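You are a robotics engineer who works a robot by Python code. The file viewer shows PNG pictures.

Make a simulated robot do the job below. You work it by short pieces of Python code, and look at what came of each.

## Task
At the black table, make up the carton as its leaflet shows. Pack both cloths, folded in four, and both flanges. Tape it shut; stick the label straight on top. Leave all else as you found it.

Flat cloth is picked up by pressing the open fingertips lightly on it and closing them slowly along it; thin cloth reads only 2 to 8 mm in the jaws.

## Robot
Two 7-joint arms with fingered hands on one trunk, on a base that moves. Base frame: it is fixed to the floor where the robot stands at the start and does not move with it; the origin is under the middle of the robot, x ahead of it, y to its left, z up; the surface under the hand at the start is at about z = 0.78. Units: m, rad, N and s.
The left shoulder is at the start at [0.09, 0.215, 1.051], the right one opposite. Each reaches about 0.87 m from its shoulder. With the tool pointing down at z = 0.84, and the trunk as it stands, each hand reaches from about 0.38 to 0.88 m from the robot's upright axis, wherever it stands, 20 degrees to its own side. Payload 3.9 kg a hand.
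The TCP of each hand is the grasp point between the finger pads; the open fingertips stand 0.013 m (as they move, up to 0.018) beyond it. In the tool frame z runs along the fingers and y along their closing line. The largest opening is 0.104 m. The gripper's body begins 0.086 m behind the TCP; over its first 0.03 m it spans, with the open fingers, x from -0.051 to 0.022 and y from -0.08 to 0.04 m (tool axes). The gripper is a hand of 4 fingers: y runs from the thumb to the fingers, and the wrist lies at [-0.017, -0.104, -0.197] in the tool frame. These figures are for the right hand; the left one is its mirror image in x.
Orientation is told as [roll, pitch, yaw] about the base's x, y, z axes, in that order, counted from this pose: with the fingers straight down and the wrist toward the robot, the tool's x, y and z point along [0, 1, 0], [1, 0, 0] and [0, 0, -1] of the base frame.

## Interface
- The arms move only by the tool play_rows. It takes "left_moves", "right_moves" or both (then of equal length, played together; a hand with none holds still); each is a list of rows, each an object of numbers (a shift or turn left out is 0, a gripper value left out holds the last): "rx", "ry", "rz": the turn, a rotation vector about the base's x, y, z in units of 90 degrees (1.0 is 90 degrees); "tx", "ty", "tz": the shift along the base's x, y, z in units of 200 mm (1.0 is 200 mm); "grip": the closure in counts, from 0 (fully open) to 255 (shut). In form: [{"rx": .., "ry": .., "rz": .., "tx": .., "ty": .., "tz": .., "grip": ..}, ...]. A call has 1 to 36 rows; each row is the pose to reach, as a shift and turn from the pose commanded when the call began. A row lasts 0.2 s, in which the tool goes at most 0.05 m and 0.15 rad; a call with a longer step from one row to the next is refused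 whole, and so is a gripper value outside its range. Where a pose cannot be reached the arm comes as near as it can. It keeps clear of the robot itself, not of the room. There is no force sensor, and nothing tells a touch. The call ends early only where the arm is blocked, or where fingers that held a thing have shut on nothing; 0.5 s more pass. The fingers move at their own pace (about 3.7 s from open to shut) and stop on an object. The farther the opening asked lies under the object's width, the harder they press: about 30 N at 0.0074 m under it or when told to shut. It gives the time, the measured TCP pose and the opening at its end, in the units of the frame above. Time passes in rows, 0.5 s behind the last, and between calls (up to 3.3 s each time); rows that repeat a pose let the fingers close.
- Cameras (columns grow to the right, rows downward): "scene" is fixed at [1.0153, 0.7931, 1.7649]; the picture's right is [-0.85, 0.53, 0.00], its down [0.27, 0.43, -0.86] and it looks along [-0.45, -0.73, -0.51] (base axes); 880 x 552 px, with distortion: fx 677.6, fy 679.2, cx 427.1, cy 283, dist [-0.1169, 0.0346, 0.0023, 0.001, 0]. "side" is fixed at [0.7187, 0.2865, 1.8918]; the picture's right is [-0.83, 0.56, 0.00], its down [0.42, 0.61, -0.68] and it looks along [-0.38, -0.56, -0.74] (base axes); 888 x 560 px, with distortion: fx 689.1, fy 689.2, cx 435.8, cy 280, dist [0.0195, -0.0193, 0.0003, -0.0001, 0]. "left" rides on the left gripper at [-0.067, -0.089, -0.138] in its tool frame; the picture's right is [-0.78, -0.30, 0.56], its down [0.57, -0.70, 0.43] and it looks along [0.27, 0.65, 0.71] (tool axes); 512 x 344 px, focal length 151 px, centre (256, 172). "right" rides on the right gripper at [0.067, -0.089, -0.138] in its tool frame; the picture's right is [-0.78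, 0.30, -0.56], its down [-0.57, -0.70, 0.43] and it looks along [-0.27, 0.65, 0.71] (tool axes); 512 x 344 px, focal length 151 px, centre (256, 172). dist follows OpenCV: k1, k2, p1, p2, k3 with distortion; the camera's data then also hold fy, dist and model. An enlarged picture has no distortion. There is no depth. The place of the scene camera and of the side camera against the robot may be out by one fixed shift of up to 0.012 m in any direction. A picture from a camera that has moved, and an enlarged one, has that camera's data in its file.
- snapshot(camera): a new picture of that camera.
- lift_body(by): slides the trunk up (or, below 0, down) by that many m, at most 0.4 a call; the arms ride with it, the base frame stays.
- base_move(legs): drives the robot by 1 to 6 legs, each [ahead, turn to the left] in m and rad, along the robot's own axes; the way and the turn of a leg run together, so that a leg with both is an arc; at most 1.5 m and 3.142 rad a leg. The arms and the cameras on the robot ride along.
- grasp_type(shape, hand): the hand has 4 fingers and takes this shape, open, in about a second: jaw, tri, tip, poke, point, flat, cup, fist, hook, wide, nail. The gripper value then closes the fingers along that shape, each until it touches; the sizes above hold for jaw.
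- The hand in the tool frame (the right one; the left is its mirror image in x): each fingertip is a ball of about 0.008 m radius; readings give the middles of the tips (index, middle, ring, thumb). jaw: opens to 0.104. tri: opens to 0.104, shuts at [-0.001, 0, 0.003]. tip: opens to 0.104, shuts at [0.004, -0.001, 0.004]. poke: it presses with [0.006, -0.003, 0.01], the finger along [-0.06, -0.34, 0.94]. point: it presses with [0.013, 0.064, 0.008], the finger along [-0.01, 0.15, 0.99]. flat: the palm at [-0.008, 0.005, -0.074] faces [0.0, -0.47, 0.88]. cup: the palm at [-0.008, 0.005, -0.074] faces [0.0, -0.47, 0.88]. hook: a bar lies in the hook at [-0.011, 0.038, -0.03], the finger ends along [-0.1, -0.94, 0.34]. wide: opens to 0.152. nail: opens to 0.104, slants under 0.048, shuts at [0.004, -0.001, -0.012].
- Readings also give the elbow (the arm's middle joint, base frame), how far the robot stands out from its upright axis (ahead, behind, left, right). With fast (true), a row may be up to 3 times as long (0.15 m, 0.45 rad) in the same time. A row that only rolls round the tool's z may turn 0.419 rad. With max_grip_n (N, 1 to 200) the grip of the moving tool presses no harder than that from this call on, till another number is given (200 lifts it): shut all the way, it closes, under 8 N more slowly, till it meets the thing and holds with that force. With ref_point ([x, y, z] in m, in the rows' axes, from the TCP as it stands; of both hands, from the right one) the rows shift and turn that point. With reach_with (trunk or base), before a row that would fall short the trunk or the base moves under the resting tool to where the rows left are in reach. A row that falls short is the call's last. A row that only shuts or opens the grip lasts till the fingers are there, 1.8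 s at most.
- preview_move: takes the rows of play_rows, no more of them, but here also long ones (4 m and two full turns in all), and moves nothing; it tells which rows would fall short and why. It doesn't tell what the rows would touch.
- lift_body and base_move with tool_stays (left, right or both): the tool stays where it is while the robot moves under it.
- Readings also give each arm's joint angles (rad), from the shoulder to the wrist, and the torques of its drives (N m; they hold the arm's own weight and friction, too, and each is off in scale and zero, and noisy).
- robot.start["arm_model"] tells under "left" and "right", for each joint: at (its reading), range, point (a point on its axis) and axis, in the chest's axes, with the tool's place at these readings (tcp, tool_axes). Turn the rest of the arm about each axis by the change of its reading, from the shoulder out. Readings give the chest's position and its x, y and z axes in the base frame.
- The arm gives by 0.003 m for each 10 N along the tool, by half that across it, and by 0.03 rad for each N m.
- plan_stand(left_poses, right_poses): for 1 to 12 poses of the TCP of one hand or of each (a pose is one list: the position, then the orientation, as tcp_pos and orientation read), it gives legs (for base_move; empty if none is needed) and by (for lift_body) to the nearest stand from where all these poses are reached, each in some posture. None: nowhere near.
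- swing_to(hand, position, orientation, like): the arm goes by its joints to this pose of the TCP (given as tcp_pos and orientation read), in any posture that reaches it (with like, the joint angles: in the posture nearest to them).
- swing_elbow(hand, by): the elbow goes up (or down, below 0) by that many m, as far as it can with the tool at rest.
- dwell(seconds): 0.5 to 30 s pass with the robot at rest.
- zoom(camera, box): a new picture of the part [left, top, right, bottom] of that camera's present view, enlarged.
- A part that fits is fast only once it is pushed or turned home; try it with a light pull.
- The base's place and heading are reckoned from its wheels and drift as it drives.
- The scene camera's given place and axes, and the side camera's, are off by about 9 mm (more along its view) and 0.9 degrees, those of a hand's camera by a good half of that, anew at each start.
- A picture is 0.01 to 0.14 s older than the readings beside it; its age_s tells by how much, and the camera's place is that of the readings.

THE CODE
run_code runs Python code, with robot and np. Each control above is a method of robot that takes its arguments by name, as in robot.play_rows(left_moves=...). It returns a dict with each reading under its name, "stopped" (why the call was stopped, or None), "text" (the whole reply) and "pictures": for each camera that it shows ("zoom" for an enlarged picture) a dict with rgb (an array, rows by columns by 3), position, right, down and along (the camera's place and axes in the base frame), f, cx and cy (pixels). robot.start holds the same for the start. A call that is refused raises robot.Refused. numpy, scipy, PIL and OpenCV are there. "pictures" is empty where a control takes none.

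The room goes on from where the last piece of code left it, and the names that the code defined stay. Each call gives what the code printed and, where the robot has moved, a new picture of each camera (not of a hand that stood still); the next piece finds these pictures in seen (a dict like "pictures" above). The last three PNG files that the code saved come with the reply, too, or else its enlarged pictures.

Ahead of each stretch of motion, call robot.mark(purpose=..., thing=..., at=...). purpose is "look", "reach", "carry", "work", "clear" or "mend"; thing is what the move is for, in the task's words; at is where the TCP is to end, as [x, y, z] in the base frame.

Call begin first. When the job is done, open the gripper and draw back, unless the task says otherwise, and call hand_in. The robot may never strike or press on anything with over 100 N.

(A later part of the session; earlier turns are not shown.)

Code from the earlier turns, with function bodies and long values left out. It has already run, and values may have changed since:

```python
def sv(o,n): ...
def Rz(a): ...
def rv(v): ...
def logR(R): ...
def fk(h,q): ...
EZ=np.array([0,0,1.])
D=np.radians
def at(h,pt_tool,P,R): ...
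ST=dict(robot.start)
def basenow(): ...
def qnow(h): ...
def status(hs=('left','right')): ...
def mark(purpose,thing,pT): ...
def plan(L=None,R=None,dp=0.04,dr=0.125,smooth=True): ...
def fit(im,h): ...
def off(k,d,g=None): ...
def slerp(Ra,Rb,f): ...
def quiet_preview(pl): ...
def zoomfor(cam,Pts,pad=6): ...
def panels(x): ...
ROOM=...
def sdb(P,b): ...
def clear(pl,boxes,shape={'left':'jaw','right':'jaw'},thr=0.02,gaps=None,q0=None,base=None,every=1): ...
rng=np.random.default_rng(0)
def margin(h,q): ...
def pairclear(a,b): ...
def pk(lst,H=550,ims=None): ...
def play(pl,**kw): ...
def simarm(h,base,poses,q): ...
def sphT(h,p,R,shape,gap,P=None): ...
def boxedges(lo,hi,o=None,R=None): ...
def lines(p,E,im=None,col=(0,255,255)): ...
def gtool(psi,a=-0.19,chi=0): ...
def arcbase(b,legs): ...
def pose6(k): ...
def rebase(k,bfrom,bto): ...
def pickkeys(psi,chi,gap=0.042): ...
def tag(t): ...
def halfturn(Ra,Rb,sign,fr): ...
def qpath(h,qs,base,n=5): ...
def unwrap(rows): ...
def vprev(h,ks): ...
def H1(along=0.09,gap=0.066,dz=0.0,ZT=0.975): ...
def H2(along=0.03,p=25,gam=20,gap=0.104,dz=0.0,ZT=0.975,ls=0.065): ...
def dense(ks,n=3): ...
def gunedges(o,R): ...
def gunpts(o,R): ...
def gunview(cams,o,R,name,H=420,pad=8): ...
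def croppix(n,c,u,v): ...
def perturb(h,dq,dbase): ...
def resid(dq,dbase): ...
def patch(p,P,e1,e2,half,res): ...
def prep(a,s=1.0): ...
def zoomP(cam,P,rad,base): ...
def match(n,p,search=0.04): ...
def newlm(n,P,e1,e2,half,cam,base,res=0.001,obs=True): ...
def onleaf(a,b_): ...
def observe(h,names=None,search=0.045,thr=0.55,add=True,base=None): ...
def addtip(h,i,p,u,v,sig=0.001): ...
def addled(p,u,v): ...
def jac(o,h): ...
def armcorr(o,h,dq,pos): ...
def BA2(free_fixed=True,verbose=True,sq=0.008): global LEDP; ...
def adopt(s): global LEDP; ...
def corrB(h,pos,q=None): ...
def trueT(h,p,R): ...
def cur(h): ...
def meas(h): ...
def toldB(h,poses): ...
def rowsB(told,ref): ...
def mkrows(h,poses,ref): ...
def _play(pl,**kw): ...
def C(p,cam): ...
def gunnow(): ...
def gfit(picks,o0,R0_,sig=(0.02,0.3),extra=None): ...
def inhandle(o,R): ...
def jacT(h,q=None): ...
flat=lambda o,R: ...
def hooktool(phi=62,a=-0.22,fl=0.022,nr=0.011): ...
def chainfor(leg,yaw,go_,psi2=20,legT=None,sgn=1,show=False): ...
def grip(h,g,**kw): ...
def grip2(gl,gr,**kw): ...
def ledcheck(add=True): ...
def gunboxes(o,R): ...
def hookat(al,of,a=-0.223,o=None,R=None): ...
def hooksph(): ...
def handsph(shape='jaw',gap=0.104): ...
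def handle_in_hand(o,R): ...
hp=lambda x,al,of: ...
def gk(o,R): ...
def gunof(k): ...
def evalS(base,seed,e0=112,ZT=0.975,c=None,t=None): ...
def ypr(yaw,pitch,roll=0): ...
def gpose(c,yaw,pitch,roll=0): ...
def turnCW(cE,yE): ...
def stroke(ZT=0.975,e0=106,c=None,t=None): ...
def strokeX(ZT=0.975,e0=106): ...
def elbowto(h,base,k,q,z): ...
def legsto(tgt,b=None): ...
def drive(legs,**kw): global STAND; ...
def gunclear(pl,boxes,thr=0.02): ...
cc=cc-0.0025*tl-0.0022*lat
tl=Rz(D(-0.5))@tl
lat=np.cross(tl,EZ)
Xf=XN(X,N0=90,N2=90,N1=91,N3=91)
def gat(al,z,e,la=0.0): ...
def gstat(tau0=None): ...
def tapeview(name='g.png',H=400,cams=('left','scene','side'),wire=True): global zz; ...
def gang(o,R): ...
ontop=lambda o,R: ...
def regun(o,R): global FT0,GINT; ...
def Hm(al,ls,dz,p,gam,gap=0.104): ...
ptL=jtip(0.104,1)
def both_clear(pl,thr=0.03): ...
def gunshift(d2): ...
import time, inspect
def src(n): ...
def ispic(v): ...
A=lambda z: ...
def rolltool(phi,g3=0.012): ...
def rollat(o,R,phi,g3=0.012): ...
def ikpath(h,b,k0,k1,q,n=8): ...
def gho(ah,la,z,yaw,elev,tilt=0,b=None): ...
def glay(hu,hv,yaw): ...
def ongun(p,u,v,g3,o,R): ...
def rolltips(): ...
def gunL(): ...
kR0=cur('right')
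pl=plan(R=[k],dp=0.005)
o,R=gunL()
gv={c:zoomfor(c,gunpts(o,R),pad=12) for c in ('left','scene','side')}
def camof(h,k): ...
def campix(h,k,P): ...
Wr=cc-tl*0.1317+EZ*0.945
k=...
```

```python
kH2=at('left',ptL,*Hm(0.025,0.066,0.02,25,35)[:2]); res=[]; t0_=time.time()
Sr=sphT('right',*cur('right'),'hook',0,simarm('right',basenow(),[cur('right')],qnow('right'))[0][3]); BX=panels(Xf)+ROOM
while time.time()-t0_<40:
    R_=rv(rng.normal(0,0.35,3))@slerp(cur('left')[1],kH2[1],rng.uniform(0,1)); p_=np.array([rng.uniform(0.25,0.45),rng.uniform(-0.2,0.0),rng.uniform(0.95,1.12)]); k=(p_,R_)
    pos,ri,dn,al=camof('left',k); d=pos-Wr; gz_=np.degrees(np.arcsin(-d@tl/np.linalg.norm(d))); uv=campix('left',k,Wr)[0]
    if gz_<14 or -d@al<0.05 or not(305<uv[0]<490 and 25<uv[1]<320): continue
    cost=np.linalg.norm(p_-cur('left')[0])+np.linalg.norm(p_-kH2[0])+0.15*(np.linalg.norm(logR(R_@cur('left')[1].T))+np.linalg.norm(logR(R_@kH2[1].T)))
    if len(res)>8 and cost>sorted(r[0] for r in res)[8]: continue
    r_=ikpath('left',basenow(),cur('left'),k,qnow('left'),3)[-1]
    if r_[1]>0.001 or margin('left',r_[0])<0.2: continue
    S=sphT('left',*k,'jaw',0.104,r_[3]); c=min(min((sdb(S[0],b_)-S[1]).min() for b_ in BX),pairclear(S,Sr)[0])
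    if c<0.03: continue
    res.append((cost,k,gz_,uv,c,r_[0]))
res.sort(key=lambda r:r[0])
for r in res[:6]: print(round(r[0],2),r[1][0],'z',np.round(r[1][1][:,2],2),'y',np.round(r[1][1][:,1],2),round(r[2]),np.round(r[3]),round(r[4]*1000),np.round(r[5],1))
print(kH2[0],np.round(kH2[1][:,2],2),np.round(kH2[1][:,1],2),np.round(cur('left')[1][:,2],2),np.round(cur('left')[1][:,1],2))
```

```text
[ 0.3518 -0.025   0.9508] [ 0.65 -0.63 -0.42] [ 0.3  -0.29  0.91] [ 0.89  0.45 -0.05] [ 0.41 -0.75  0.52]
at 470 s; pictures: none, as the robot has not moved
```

```python
res=[]; t0_=time.time(); cnt=[0,0,0,0]
while time.time()-t0_<50:
    R_=rv(rng.normal(0,0.3,3))@slerp(cur('left')[1],kH2[1],rng.uniform(0,1)); p_=np.array([rng.uniform(0.22,0.45),rng.uniform(-0.32,-0.05),rng.uniform(0.93,1.1)]); k=(p_,R_)
    pos,ri,dn,al=camof('left',k); d=pos-Wr; gz_=np.degrees(np.arcsin(-d@tl/np.linalg.norm(d))); uv=campix('left',k,Wr)[0]; cnt[0]+=1
    if gz_<11 or -d@al<0.05 or not(300<uv[0]<490 and 25<uv[1]<320): continue
    cost=np.linalg.norm(p_-cur('left')[0])+np.linalg.norm(p_-kH2[0])+0.15*(np.linalg.norm(logR(R_@cur('left')[1].T))+np.linalg.norm(logR(R_@kH2[1].T)))
    if len(res)>8 and cost>sorted(r[0] for r in res)[8]: continue
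    cnt[1]+=1; r_=ikpath('left',basenow(),cur('left'),k,qnow('left'),3)[-1]
    if r_[1]>0.001 or margin('left',r_[0])<0.12: continue
    cnt[2]+=1; S=sphT('left',*k,'jaw',0.104,r_[3]); c=min(min((sdb(S[0],b_)-S[1]).min() for b_ in BX),pairclear(S,Sr)[0])
    if c<0.025: continue
    res.append((cost,k,gz_,uv,c,r_[0]))
res.sort(key=lambda r:r[0]); print(cnt)
for r in res[:6]: print(round(r[0],2),r[1][0],'z',np.round(r[1][1][:,2],2),'y',np.round(r[1][1][:,1],2),round(r[2]),np.round(r[3]),round(r[4]*1000),np.round(r[5],1))
```

```text
[93216, 3980, 238, 0]
0.77 [ 0.2993 -0.1735  0.9883] z [ 0.93  0.27 -0.24] y [ 0.36 -0.55  0.75] 11 [314. 192.] 31 [ 0.3 -0.3 -1.3  1.1 -1.7 -1.1  1.2]
0.78 [ 0.2823 -0.1519  0.9834] z [ 0.95  0.26 -0.19] y [ 0.27 -0.33  0.91] 12 [333. 189.] 33 [ 0.3 -0.3 -1.3  1.  -1.9 -1.3  1.5]
0.79 [ 0.3178 -0.1533  0.9798] z [ 0.89 -0.03 -0.46] y [0.46 0.05 0.89] 13 [312. 200.] 34 [ 0.2 -0.2 -1.2  1.1 -1.7 -1.1  1.8]
0.8 [ 0.2837 -0.1858  0.999 ] z [ 0.96  0.26 -0.14] y [ 0.28 -0.61  0.74] 12 [326. 202.] 25 [ 0.3 -0.3 -1.3  1.1 -1.8 -1.1  1.2]
0.8 [ 0.4053 -0.2098  1.0618] z [ 0.99 -0.11 -0.13] y [ 0.06 -0.49  0.87] 11 [364. 297.] 26 [ 0.7 -0.2 -1.2  0.9 -1.8 -0.8  1.8]
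0.8 [ 0.2782 -0.1713  0.9624] z [ 0.96  0.14 -0.24] y [ 0.28 -0.4   0.87] 11 [306. 197.] 46 [ 0.3 -0.2 -1.3  1.  -1.9 -1.2  1.6]
at 470 s; pictures: none, as the robot has not moved
```

```python
kLook=res[2][1]; kLook=(kLook[0]+[-0.003,-0.015,0.003],kLook[1],80)
k0=cur('left'); ka=off(k0,-k0[1][:,2]*0.055-k0[1][:,1]*0.012,0)
kb=(np.array([0.35,0.03,1.08]),slerp(k0[1],kLook[1],0.4),60); kc=(np.array([0.31,-0.09,1.01]),slerp(k0[1],kLook[1],0.8),80)
plA=plan(L=[ka,kb,kc,kLook],dp=0.035,dr=0.1)
o,R=gunL()
clear(plA,panels(Xf)+ROOM+gunboxes(o,R),shape={'left':'jaw','right':'hook'},gaps={'left':0.13},thr=0.015); print(quiet_preview(plA)[:200])
```

```text
left rows 15 ikerr 0.0001 qend [ 0.31 -0.28 -1.29  1.1  -1.59 -1.2   1.84] elbow [-0.0393  0.1642  0.9943] wrist [ 0.1464 -0.1509  0.9885]
0 l.f1-roll -10
4 L.palm-R.arm 25
5 L.palm-R.arm 20
6 L.palm-R.arm 11
7 L.palm-R.arm 4
8 L.f2-R.arm -0
9 L.palm-R.arm -5
10 L.palm-R.arm -16
11 L.palm-R.arm -21
12 L.palm-R.arm -13
13 L.palm-R.arm 4
14 L.palm-R.arm 15
every row is in reach
left fingertips at the last pose, as now bent (base frame): [[0.246, -0.296, 1.03], [0.255, -0.274, 1.032], [0.258, -0.251, 1.025], [0.195, -0.273, 0.929]]
at 470 s; pictures: scene, side
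```

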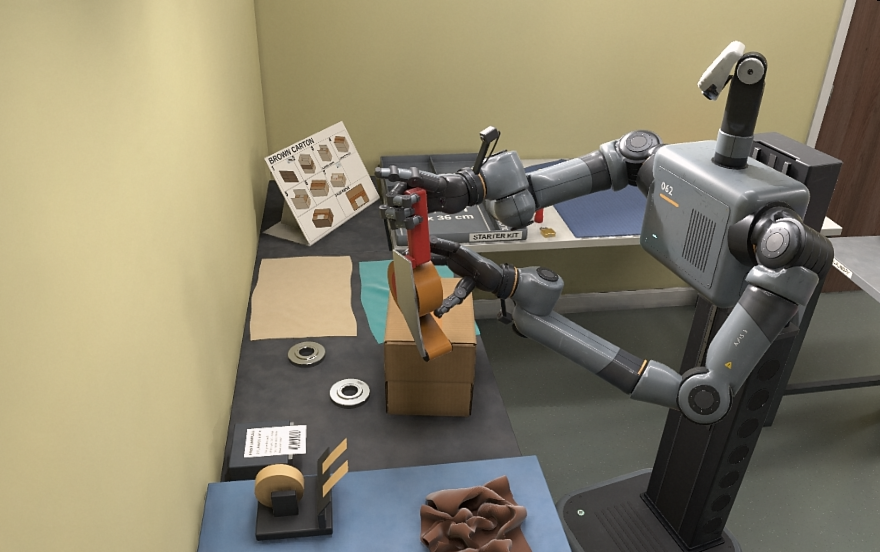

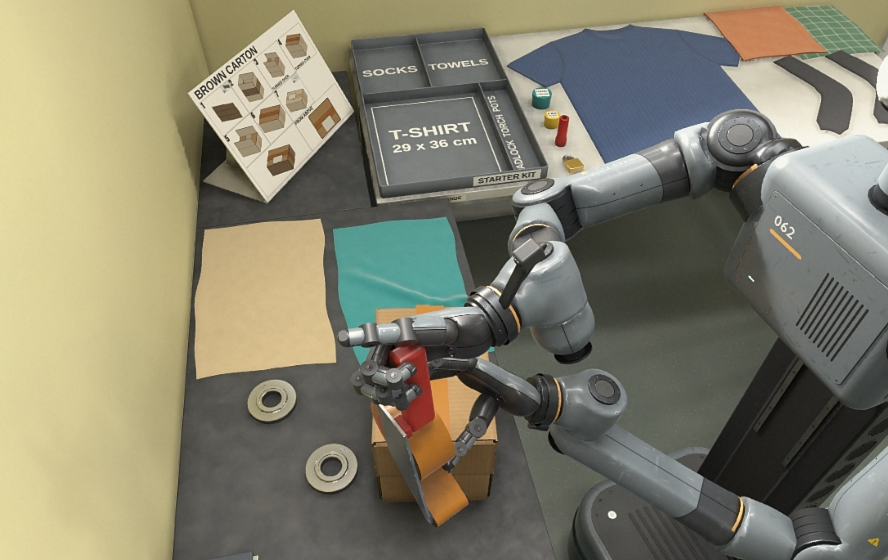

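```python
def armpts(h,q,base=None):
    base=basenow() if base is None else base; s=-1 if h=='right' else 1; _,_,P,Ax=fk(h,q)
    P=np.vstack([P,P[5]+Ax[5]*s*0.0615,P[3]+Ax[3]*0.02,P[3]-Ax[3]*0.02]); return P@Rz(base[2]).T+np.array([base[0],base[1],base[3]])
def vsstill(h,ks,shape,gap,oshape,ogap):
    oh='left' if h=='right' else 'right'; So=sphT(oh,*cur(oh),oshape,ogap,armpts(oh,qnow(oh)))
    rs=simarm(h,basenow(),[k[:2] for k in ks],qnow(h)); print([round(pairclear(sphT(h,*k[:2],shape,gap,r[3]),So)[0]*1000) for k,r in zip(ks,rs)])
kLook=(np.array([0.312,-0.168,0.972]),kLook[1],80)
kb=(np.array([0.355,0.075,1.04]),slerp(k0[1],kLook[1],0.4),60); kc=(np.array([0.31,-0.03,0.972]),slerp(k0[1],kLook[1],0.8),80)
plA=plan(L=[ka,kb,kc,kLook],dp=0.035,dr=0.1)
vsstill('left',plA['left'],'jaw',0.115,'hook',0); print(armpts('right',qnow('right'))[3])
BX=panels(Xf)+ROOM
print([round(min((sdb(S[0],b_)-S[1]).min() for b_ in BX)*1000) for k in plA['left'] for S in [sphT('left',*k[:2],'jaw',0.115)]]); print(campix('left',kLook,Wr))
```

```text
[60, 46, 52, 60, 69, 84, 99, 105, 106, 108, 113, 111, 92, 77, 69, 67]
[ 0.2416 -0.1904  1.1722]
[79, 94, 97, 103, 79, 57, 46, 44, 50, 55, 50, 45, 45, 45, 43, 40]
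[[301.4915 199.4227]]
at 470 s; pictures: none, as the robot has not moved
```

```python
mark('clear','tape gun roll',ka[0])
grip('left',10,max_grip_n=200)
print(np.round(ST['right_fingertips'],3).tolist(), ST['right_joint torques'])
plA=plan(L=[ka,kb,kc,kLook],dp=0.035,dr=0.1)
mark('look','tape tail on the right end wall',kLook[0])
play(plA); status()
zw=zoomfor('left',np.array([Wr+lat*0.1+EZ*0.04,Wr-lat*0.1+EZ*0.04,Wr+lat*0.1-EZ*0.08,Wr-lat*0.1-EZ*0.08]),pad=6); sv(fit(A(zw),800),'a.png')
o,R=gunnow(); gv={c:zoomfor(c,gunpts(o,R),pad=12) for c in ('scene','side')}
sv(np.hstack([fit(A(gv[c]),620) for c in ('scene','side')]),'b.png')
```

```text
[[0.008, -0.006, -0.047], [-0.011, 0.004, -0.038], [-0.03, -0.006, -0.046], [0.05, 0.048, -0.041]] [21.41, 2.99, 10.98, 3.92, -1.76, 0.9, -0.15]
t 477.8 base [-0.166  0.023  0.207  1.251]
left tcp [ 0.3114 -0.1681  0.9716] err [-0.5 -0.6  0.8] mm [ 0.2 -0.2  0. ] gap 0.1004 q [ 0.89 -0.22 -1.79  1.13 -0.8  -1.66  2.02] tau [8.73, -7.44, 5.71, 6.52, -1.19, -0.11, -0.13]
right tcp [0.5326 0.213  1.3308] err [-0.5 -0.6 -0.6] mm [ 0.6 -0.4  0. ] gap 0.0063 q [ 1.1   0.52 -0.77  1.68  0.06 -1.06  2.66] tau [21.19, 3.49, 11.05, 3.81, -1.74, 0.88, -0.16]
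at 478 s; pictures: scene, left, side, a.png, b.png
```

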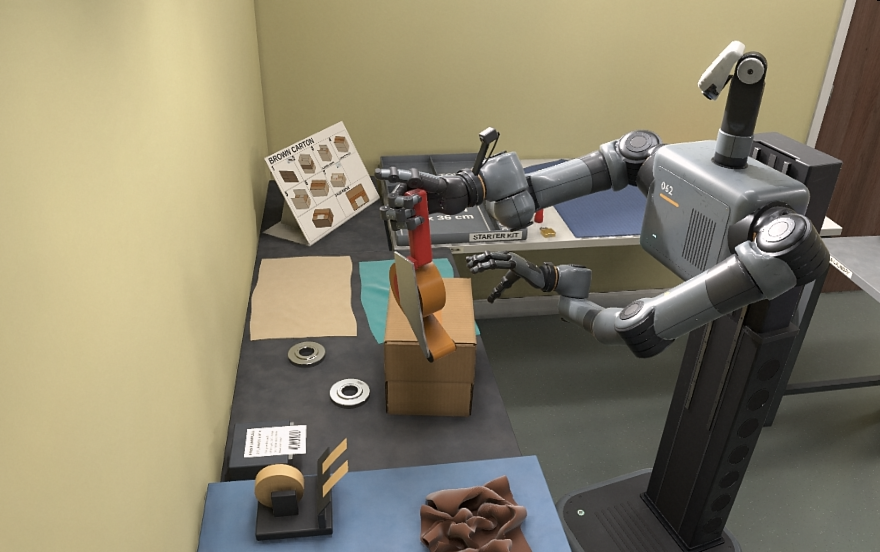

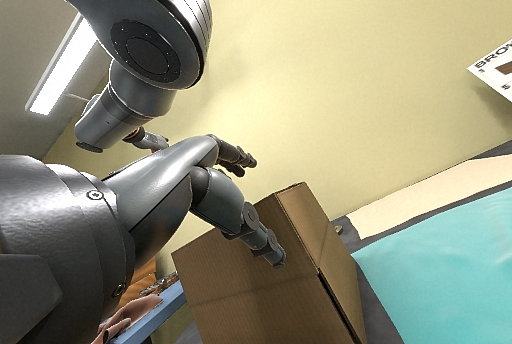

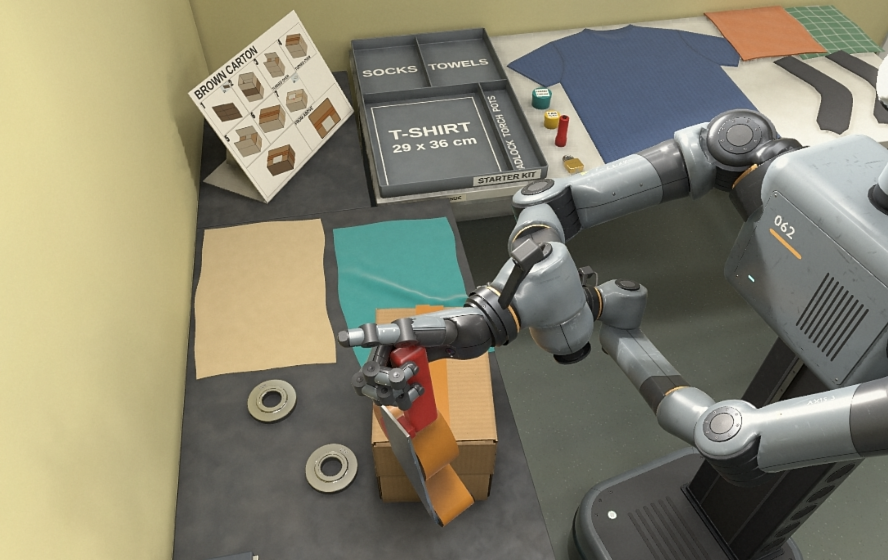

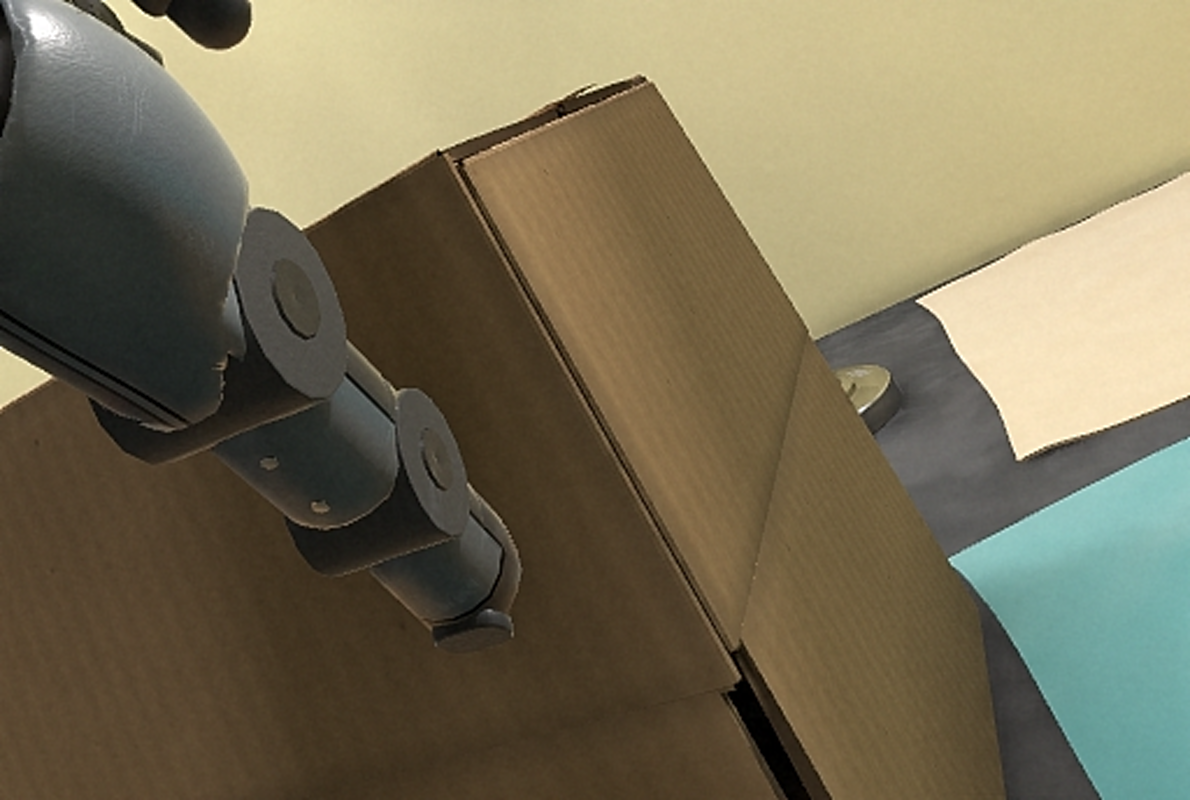

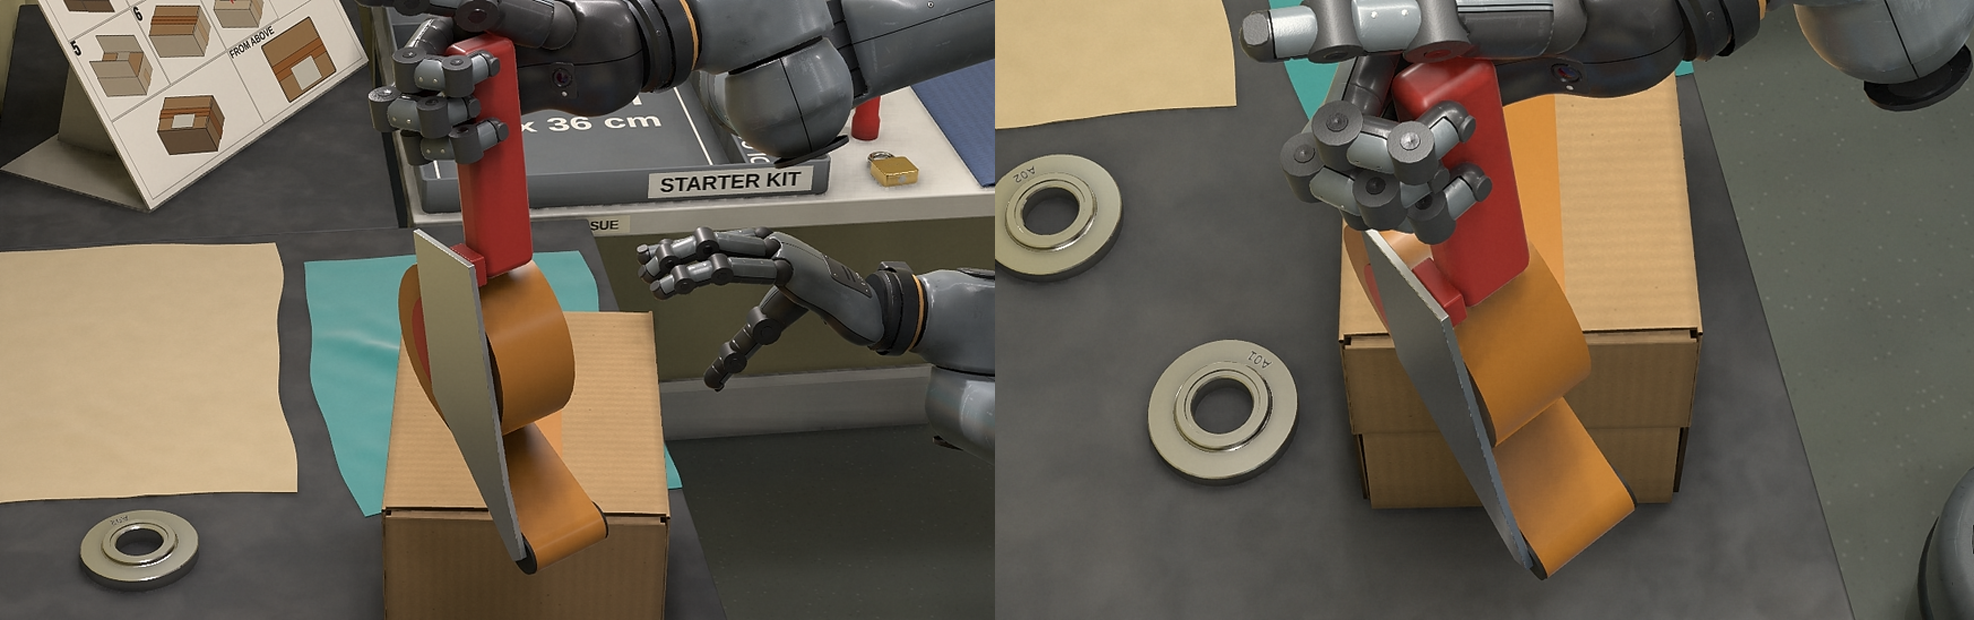

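```python
o,R=gunnow(); hpt=o+R@[-0.27,0.026,0]
picks=pk([(416,230,'pT'),(472,264,'pL'),(1367,231,'pT'),(1448,320,'pL'),(527,556,'rolF'),(602,519,'rol'),(1535,563,'rolF')],H=620,ims=[gv['scene'],gv['side']])
o2,R2=gfit(picks,o,R,sig=(0.05,0.5),extra=lambda o_,R_:(o_+R_@[-0.27,0.026,0]-hpt)/0.006); regun(o2,R2); handle_in_hand(o2,R2)
sv(np.hstack([fit(lines(gv[c],gunedges(o2,R2)),600) for c in gv]),'a.png')
for e in (45,30,20,10,0):
    ks=[gat(0.08,1.03,70),gat(0.08,0.9875,45),gat(0.1317,0.9875,max(e,25)),gat(0.1437,0.9755,e),gat(0.1437,0.91,e)]
    pl=plan(R=ks); rs=simarm('right',basenow(),[k[:2] for k in pl['right']],qnow('right')); print(e,'ik %.4f'%max(r[1] for r in rs),np.round(rs[-1][0],2),quiet_preview(pl).split('\n')[0][:200])
```

```text
res [ 0.4  1.3  0.8 -0.9 -1.7 -1.4 -0.3  1.2  0.7 -1.4 -0.2  1.8 -0.1 -0.2]
  a -0.17 x -0.110 along 0.005 off 0.019
  a -0.20 x -0.080 along 0.004 off 0.018
  a -0.23 x -0.050 along 0.003 off 0.016
  a -0.26 x -0.020 along 0.002 off 0.014
  a -0.29 x 0.010 along 0.001 off 0.012
  g3 in (along,off) [-0.91 -0.4 ]
  tips [[0.008, 0.003, 0.029], [-0.011, 0.016, 0.032], [-0.03, 0.004, 0.029], [0.05, 0.053, 0.009]]
45 ik 0.0001 [ 1.04 -0.05 -1.01  0.88 -0.67 -1.39  2.4 ] every row is in reach
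30 ik 0.0005 [ 1.36 -0.34 -1.99  0.25  0.34 -1.24  2.53] right hand would fall short: row 16 (row 16: the arm would meet the robot's body; short by 0.015 m and 0.0 rad; the last pose is in reach with the trunk moved by -0.05 m; with reach_with the robot loo
20 ik 0.0560 [ 1.47 -0.3  -2.52  0.41  0.86 -1.27  2.52] right hand would fall short: row 15, 16, 17 (row 15: the arm would meet the robot's body; short by 0.034 m and 0.052 rad; the last pose is in reach with the trunk moved by -0.2 m; with reach_with the 
10 ik 0.0948 [ 1.27 -0.35 -2.52  0.17  0.76 -1.22  2.29] right hand would fall short: row 14, 15, 16, 17, 18 (row 14: the arm would meet the robot's body; short by 0.003 m and 0.017 rad; no clear posture reaches the last pose from here; it does with the bas
0 ik 0.1097 [ 1.22 -0.35 -2.52  0.21  0.69 -1.25  2.16] right hand would fall short: row 14, 15, 16, 17, 18, 19 (row 14: the arm would meet the robot's body; short by 0.009 m and 0.035 rad; no clear posture reaches the last pose from here; it does with the
at 478 s; pictures: scene, side, a.png
```

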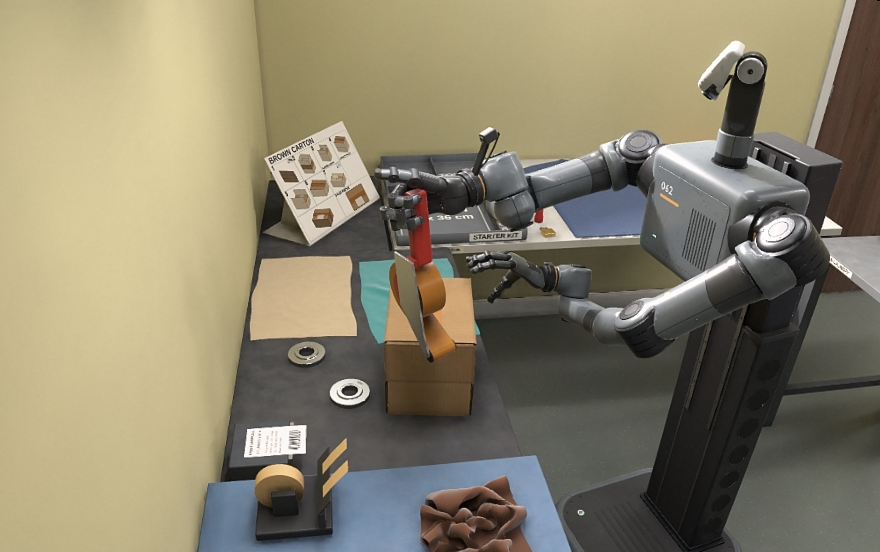

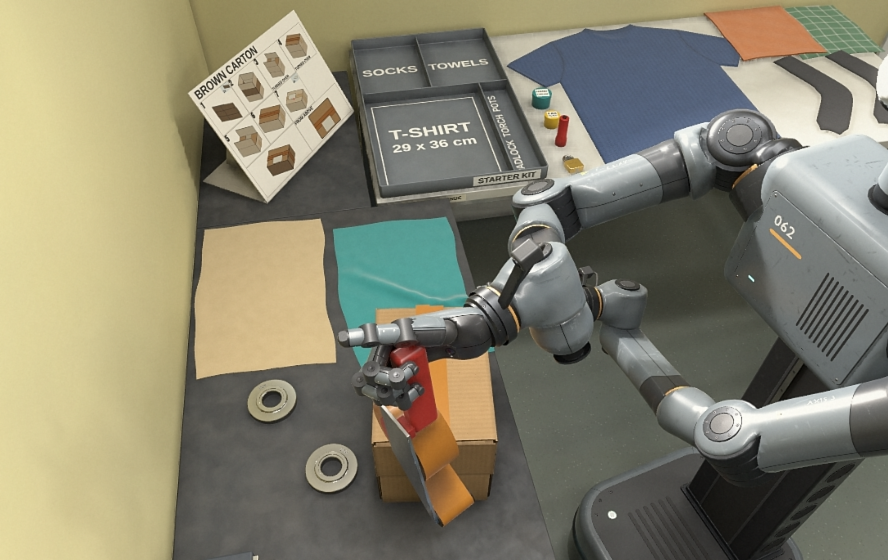

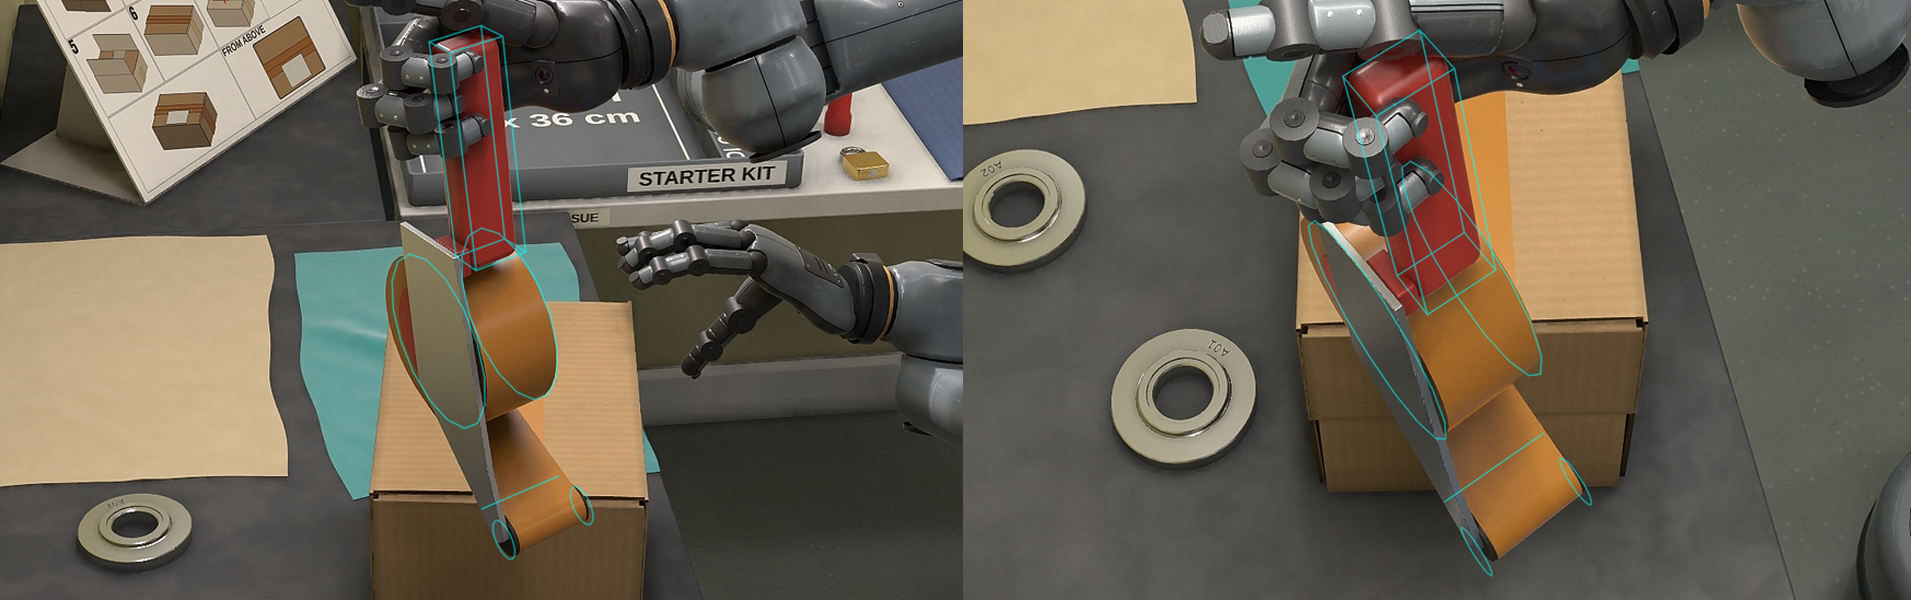

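```python
ksL=[gat(0.08,0.9875,45),gat(0.1317,0.9875,30),gat(0.1437,0.9755,22),gat(0.1437,0.945,14),gat(0.1437,0.91,8)]
kH=at('left',ptL,*Hm(0.025,0.066,-0.005,25,35)[:2]); res=[]; t0_=time.time()
for bu in (-0.17,-0.11,-0.05):
 for bv in (0.02,0.09,0.16):
  for hd in (-5,8,20):
   for cz in (1.25,1.15):
    bb=(bu,bv,D(hd),cz); rs=simarm('right',bb,[k for k in ksL for _ in (0,1)],[1.04,-0.05,-1.01,0.88,-0.3,-1.39,2.6])[1::2]
    if max(r[1] for r in rs)>0.001: continue
    rl=simarm('left',bb,[kH]*2,[0,0,-0.65,1.41,-0.7,0.5,0.69])[-1]
    if rl[1]>0.001: continue
    c=min(pairclear(sphT('right',*k,'hook',0,r[3]),sphT('left',*kH,'jaw',0.104,rl[3]))[0] for k,r in zip(ksL,rs))
    res.append((min(min(margin('right',r[0]) for r in rs),margin('left',rl[0])),bb,c,rs[0][0],rs[-1][0],rl[0]))
for r in sorted(res,key=lambda r:-r[0])[:14]: print(round(r[0],2),np.round([r[1][0],r[1][1],np.degrees(r[1][2]),r[1][3]],2),round(r[2]*1000),np.round(r[3],1),np.round(r[4],1),np.round(r[5],1))
print({k:v for k,v in ST.items() if 'stands' in k or 'out' in k})
```

```text
0.32 [-0.17  0.09 20.    1.15] -29 [ 1.   0.6 -0.8  1.7 -0.4 -1.7  2. ] [ 1.1  0.1 -1.1  0.8 -0.5 -1.4  1.9] [ 0.2 -0.1 -0.9  1.5 -0.8  0.2  0.9]
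0.28 [-0.11  0.09 20.    1.25] 4 [ 0.7  0.5 -0.9  1.9 -0.6 -1.7  2.1] [ 0.9 -0.  -1.2  0.7 -0.7 -1.5  2.1] [-0.1 -0.1 -0.9  1.4 -0.7  0.4  0.6]
0.26 [-0.11  0.16  8.    1.15] -43 [ 0.9  0.5 -0.8  1.9 -0.4 -1.7  1.9] [ 1.   0.1 -1.2  1.1 -0.6 -1.5  1.8] [-0.1 -0.1 -0.9  1.7 -0.9  0.1  0.7]
0.23 [-0.05  0.16 -5.    1.15] -37 [ 1.   0.2 -1.   1.9 -0.5 -1.7  1.9] [ 1.  -0.2 -1.4  1.1 -0.6 -1.6  1.9] [-0.5 -0.1 -0.9  1.9 -0.9  0.2  0.5]
0.22 [-0.05  0.16  8.    1.25] -15 [ 0.7  0.5 -1.   2.  -0.6 -1.7  2. ] [ 0.7 -0.  -1.3  1.  -0.8 -1.5  2. ] [-0.4 -0.2 -0.9  1.5 -0.8  0.4  0.3]
0.21 [-0.11  0.09  8.    1.15] -20 [ 1.1  0.3 -0.9  1.7 -0.5 -1.7  2. ] [ 1.1 -0.2 -1.3  0.7 -0.5 -1.5  2. ] [-0.1  0.1 -0.8  1.8 -0.8  0.1  0.8]
0.21 [-0.05  0.16 20.    1.25] -34 [ 0.5  0.7 -0.9  2.2 -0.7 -1.8  2. ] [ 0.6  0.2 -1.1  1.2 -1.  -1.6  1.9] [-0.3 -0.2 -1.   1.4 -0.8  0.4  0.4]
0.2 [-0.17  0.16  8.    1.15] -25 [ 1.   0.5 -0.8  1.7 -0.4 -1.5  2. ] [ 1.1  0.  -1.2  0.8 -0.5 -1.4  1.9] [ 0.  -0.2 -0.8  1.5 -0.8  0.1  0.7]
0.2 [-0.11  0.09 20.    1.15] -52 [ 0.9  0.5 -0.8  1.9 -0.5 -1.8  1.9] [ 0.9  0.1 -1.1  1.  -0.7 -1.6  1.8] [ 0.   0.  -1.   1.7 -0.8  0.2  0.9]
0.2 [-0.17  0.09 20.    1.25] 40 [ 0.8  0.6 -0.9  1.7 -0.5 -1.6  2.1] [ 1.1 -0.2 -1.5  0.2 -0.3 -1.3  2.2] [ 0.1 -0.2 -0.8  1.2 -0.6  0.5  0.6]
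0.2 [-0.11  0.16 20.    1.15] -63 [ 0.8  0.7 -0.7  2.1 -0.4 -1.8  1.9] [ 0.8  0.3 -1.   1.3 -0.7 -1.6  1.7] [-0.  -0.2 -1.   1.5 -0.8  0.2  0.7]
0.19 [-0.11  0.02 20.    1.15] -16 [ 1.   0.4 -0.9  1.7 -0.5 -1.8  2. ] [ 1.2 -0.2 -1.2  0.5 -0.5 -1.5  2. ] [ 0.   0.2 -0.9  1.8 -0.8  0.2  1. ]
0.18 [-0.05  0.16  8.    1.15] -61 [ 0.9  0.4 -0.9  2.1 -0.5 -1.8  1.9] [ 0.8  0.  -1.2  1.3 -0.8 -1.6  1.7] [-0.4 -0.1 -1.   1.8 -0.9  0.1  0.6]
0.17 [-0.11  0.16 -5.    1.15] -18 [ 1.1  0.2 -0.9  1.7 -0.4 -1.6  2. ] [ 1.2 -0.2 -1.4  0.8 -0.4 -1.4  2. ] [-0.3 -0.1 -0.8  1.8 -0.9  0.1  0.6]
{'stands out': [0.75, 0.24, 0.3, 0.37], "left joints allow a turn about the tool's z of": [2.269, 0.0], "right joints allow a turn about the tool's z of": [1.745, -0.524], 'left hand out of reach, approached as far as the arm can': "row 5 (row 5: the arm would meet the robot's body; short by 0.024 m and 0.0 rad)"}
at 478 s; pictures: none, as the robot has not moved
```

```python
ksL=[gat(0.08,1.02,60),gat(0.08,0.9875,45),gat(0.1317,0.9875,32),gat(0.1437,0.9755,24),gat(0.1437,0.945,16),gat(0.1437,0.91,12)]
b0=basenow()
for d,a,dz in [(0,10,0),(0,18,0),(0.04,10,0),(0.04,18,0),(0.08,10,0),(0,10,-0.08),(0.04,10,-0.06)]:
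    bb=arcbase(b0,[(d,D(a))]); bb=bb[:3]+(bb[3]+dz,)
    rs=simarm('right',bb,[k for k in ksL for _ in (0,1)],qnow('right'))[1::2]; rl=simarm('left',bb,[kH]*2,[0,0,-0.65,1.41,-0.7,0.5,0.69])[-1]
    c=[round(pairclear(sphT('right',*k,'hook',0,r[3]),sphT('left',*kH,'jaw',0.104,rl[3]))[0]*1000) for k,r in zip(ksL,rs)]
    print(d,a,dz,'ik %.3f %.3f'%(max(r[1] for r in rs),rl[1]),c,np.round(rs[-1][0],2),np.round(rl[0],2),'elb',np.round(rs[1][3][3],2),vprev('right',[rebase(k,bb,b0) for k in ksL])[:110])
```

```text
0 10 0 ik 0.016 0.000 [129, 83, 86, 83, 89, 83] [ 1.36 -0.24 -2.52  0.37  0.92 -1.28  2.45] [ 0.11 -0.05 -0.79  1.28 -0.66  0.51  0.7 ] elb [ 0.26 -0.13  1.14] right hand would fall short: row 6 (row 6: joint 3 at its end (1 is at the shoulder); short by 0.038 m and 0.0
0 18 0 ik 0.000 0.000 [128, 77, 76, 65, 53, 47] [ 1.08 -0.07 -1.38  0.31 -0.32 -1.35  2.25] [ 0.19 -0.13 -0.89  1.15 -0.64  0.55  0.71] elb [ 0.28 -0.13  1.13] every row is in reach
0.04 10 0 ik 0.000 0.000 [122, 71, 74, 64, 52, 51] [ 1.12 -0.24 -1.57  0.27 -0.19 -1.37  2.27] [-0.01 -0.02 -0.84  1.4  -0.71  0.49  0.7 ] elb [ 0.29 -0.13  1.12] every row is in reach
0.04 18 0 ik 0.000 0.000 [123, 68, 55, 51, 33, 20] [ 0.93  0.08 -1.18  0.71 -0.57 -1.54  2.13] [ 0.07 -0.09 -0.93  1.28 -0.7   0.51  0.71] elb [ 0.31 -0.13  1.12] every row is in reach
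0.08 10 0 ik 0.000 0.000 [117, 61, 49, 46, 33, 22] [ 0.95 -0.09 -1.27  0.67 -0.57 -1.55  2.14] [-0.13  0.01 -0.88  1.5  -0.76  0.47  0.68] elb [ 0.32 -0.13  1.11] every row is in reach
0 10 -0.08 ik 0.000 0.000 [107, 61, 64, 55, 35, 22] [ 1.27 -0.16 -1.51  0.34 -0.11 -1.35  2.14] [ 0.18  0.05 -0.85  1.52 -0.75  0.31  0.94] elb [ 0.28 -0.13  1.1 ] every row is in reach
0.04 10 -0.06 ik 0.000 0.000 [107, 57, 44, 42, 26, 8] [ 1.12 -0.04 -1.32  0.67 -0.38 -1.53  2.08] [ 0.04  0.05 -0.89  1.58 -0.78  0.33  0.87] elb [ 0.31 -0.13  1.1 ] every row is in reach
at 478 s; pictures: scene, side
```

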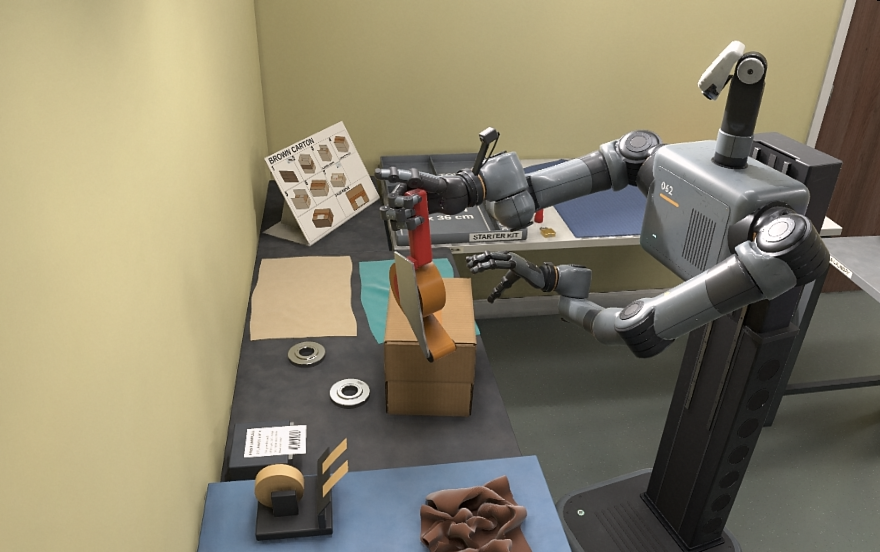

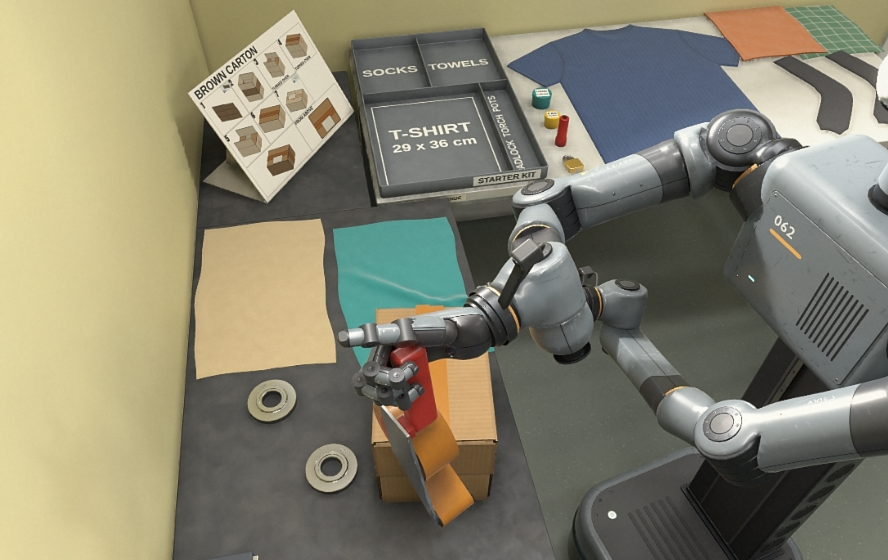

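```python
legs=[[0.045,D(12)]]; b0=basenow(); bb=arcbase(b0,legs)
kLp=at('left',ptL,*Hm(0.025,0.085,0.03,25,35)[:2])+(80,); kRp=gat(0.085,1.035,62)
kl=rebase(kLp,bb,b0); kr=rebase(kRp,bb,b0)
pl=plan(L=[kl],R=[kr],dp=0.035,dr=0.09)
clear(pl,panels(Xf)+ROOM,shape={'left':'jaw','right':'hook'},gaps={'left':0.104},thr=0.02); both_clear(pl); gunclear(pl,panels(Xf)+ROOM); t=quiet_preview(pl); print(t[:100])
BX=panels(Xf)+ROOM
for f in (0.5,1.0):
    bi=arcbase(b0,[(legs[0][0]*f,legs[0][1]*f)]); S=sphT('left',*rebase(kl,b0,bi)[:2],'jaw',0.104); print(round(min((sdb(S[0],b_)-S[1]).min() for b_ in BX)*1000))
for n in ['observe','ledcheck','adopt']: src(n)
```

```text
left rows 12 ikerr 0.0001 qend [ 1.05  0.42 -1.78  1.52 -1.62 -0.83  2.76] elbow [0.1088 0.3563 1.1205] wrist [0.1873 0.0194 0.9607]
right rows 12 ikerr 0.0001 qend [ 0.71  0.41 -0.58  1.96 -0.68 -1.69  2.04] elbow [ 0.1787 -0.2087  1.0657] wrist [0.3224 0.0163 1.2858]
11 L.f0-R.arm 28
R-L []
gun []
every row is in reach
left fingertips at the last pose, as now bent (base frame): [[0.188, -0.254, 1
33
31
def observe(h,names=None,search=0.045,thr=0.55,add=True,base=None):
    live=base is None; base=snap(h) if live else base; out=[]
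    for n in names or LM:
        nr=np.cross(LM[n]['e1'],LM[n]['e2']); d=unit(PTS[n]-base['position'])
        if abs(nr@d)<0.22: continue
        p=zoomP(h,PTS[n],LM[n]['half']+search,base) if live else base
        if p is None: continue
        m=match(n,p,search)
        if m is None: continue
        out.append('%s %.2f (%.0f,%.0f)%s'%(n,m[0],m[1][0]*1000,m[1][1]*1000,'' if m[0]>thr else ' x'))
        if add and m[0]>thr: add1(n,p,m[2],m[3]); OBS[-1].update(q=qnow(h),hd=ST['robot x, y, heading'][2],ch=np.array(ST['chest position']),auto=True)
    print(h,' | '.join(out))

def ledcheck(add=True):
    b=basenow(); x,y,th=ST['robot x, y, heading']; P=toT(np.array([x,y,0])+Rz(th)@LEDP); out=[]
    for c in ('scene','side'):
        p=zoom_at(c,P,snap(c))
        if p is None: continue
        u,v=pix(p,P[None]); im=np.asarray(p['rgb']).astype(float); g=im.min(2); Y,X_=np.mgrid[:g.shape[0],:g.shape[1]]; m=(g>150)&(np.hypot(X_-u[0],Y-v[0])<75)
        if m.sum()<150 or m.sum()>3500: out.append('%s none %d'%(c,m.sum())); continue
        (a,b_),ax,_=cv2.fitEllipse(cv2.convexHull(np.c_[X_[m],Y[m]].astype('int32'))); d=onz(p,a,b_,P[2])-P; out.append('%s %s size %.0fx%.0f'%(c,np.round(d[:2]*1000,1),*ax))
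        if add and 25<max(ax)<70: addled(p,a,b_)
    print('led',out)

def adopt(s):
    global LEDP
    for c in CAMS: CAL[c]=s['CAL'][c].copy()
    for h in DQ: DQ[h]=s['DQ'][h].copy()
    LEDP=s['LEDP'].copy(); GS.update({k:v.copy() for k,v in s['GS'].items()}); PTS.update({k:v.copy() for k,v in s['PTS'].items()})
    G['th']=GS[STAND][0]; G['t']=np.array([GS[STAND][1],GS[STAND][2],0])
at 478 s; pictures: scene, side
```

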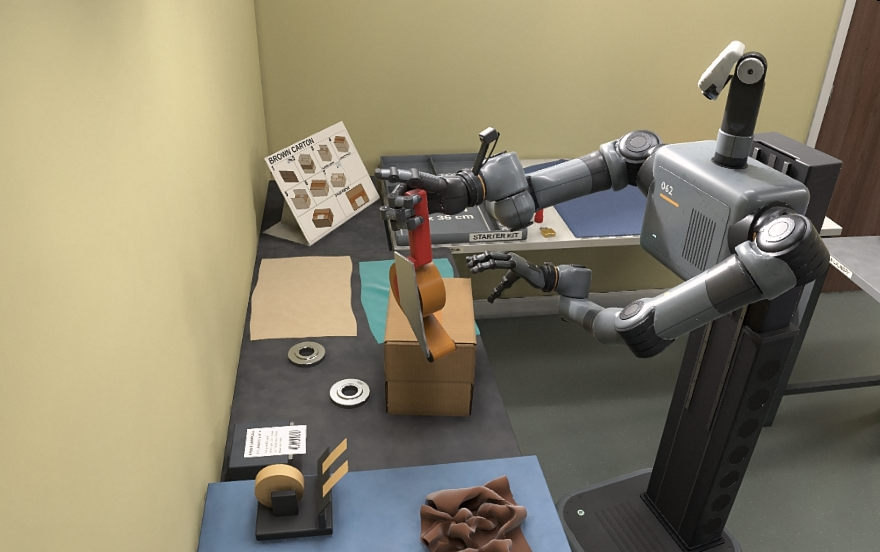

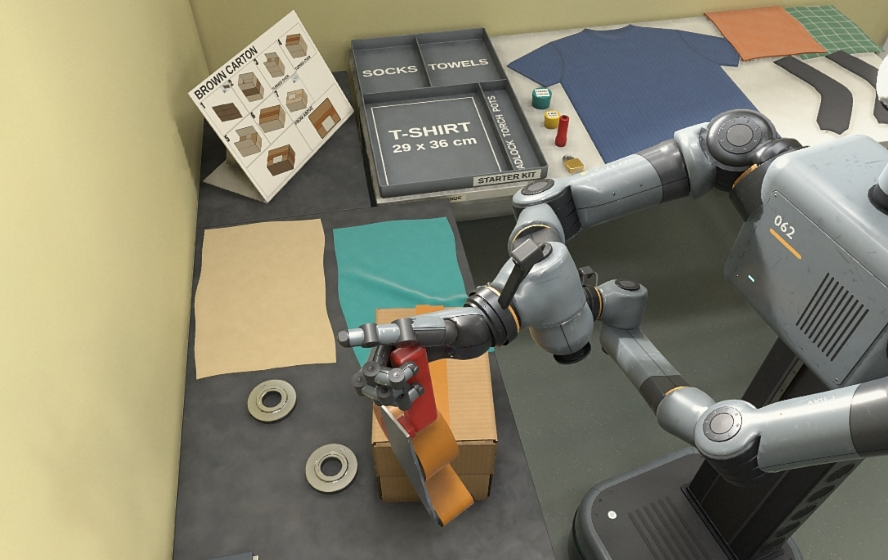

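```python
mark('mend','tape tail on the left end wall',kRp[0])
play(pl); drive(legs); status()
ledcheck(); observe('left')
o,R=gunnow(); gang(o,R); tapeview('g.png',H=420)
```

```text
base [-0.124  0.036  0.413  1.251]
t 482.4 base [-0.124  0.036  0.413  1.251]
left tcp [ 0.332  -0.0249  0.9609] err [0. 0. 0.] mm [0. 0. 0.] gap 0.1004 q [ 1.22  0.37 -1.96  1.52 -1.44 -1.01  2.76] tau [14.13, 0.57, 6.83, 4.62, 0.01, -0.65, -0.21]
right tcp [0.5237 0.1401 1.2725] err [0. 0. 0.] mm [0. 0. 0.] gap 0.0053 q [ 0.99  0.85 -0.94  2.04 -0.25 -1.87  2.46] tau [17.65, 4.29, 10.65, 2.51, -1.51, 0.25, -0.44]
led ['scene [-0.5 -2.3] size 29x43', 'side [-0.7 -2.3] size 47x56']
left LA 0.94 (-13,17) | LB 0.96 (-17,19) | LC 0.98 (-17,15) | LD 0.98 (-13,14) | b1 0.27 (-13,21) x | f2 0.22 (-27,-5) x
roller [0.086  0.001  1.0323] elev 62.9 twist -0.0 tilt -0.3
at 482 s; pictures: scene, right, left, side, g.png
```

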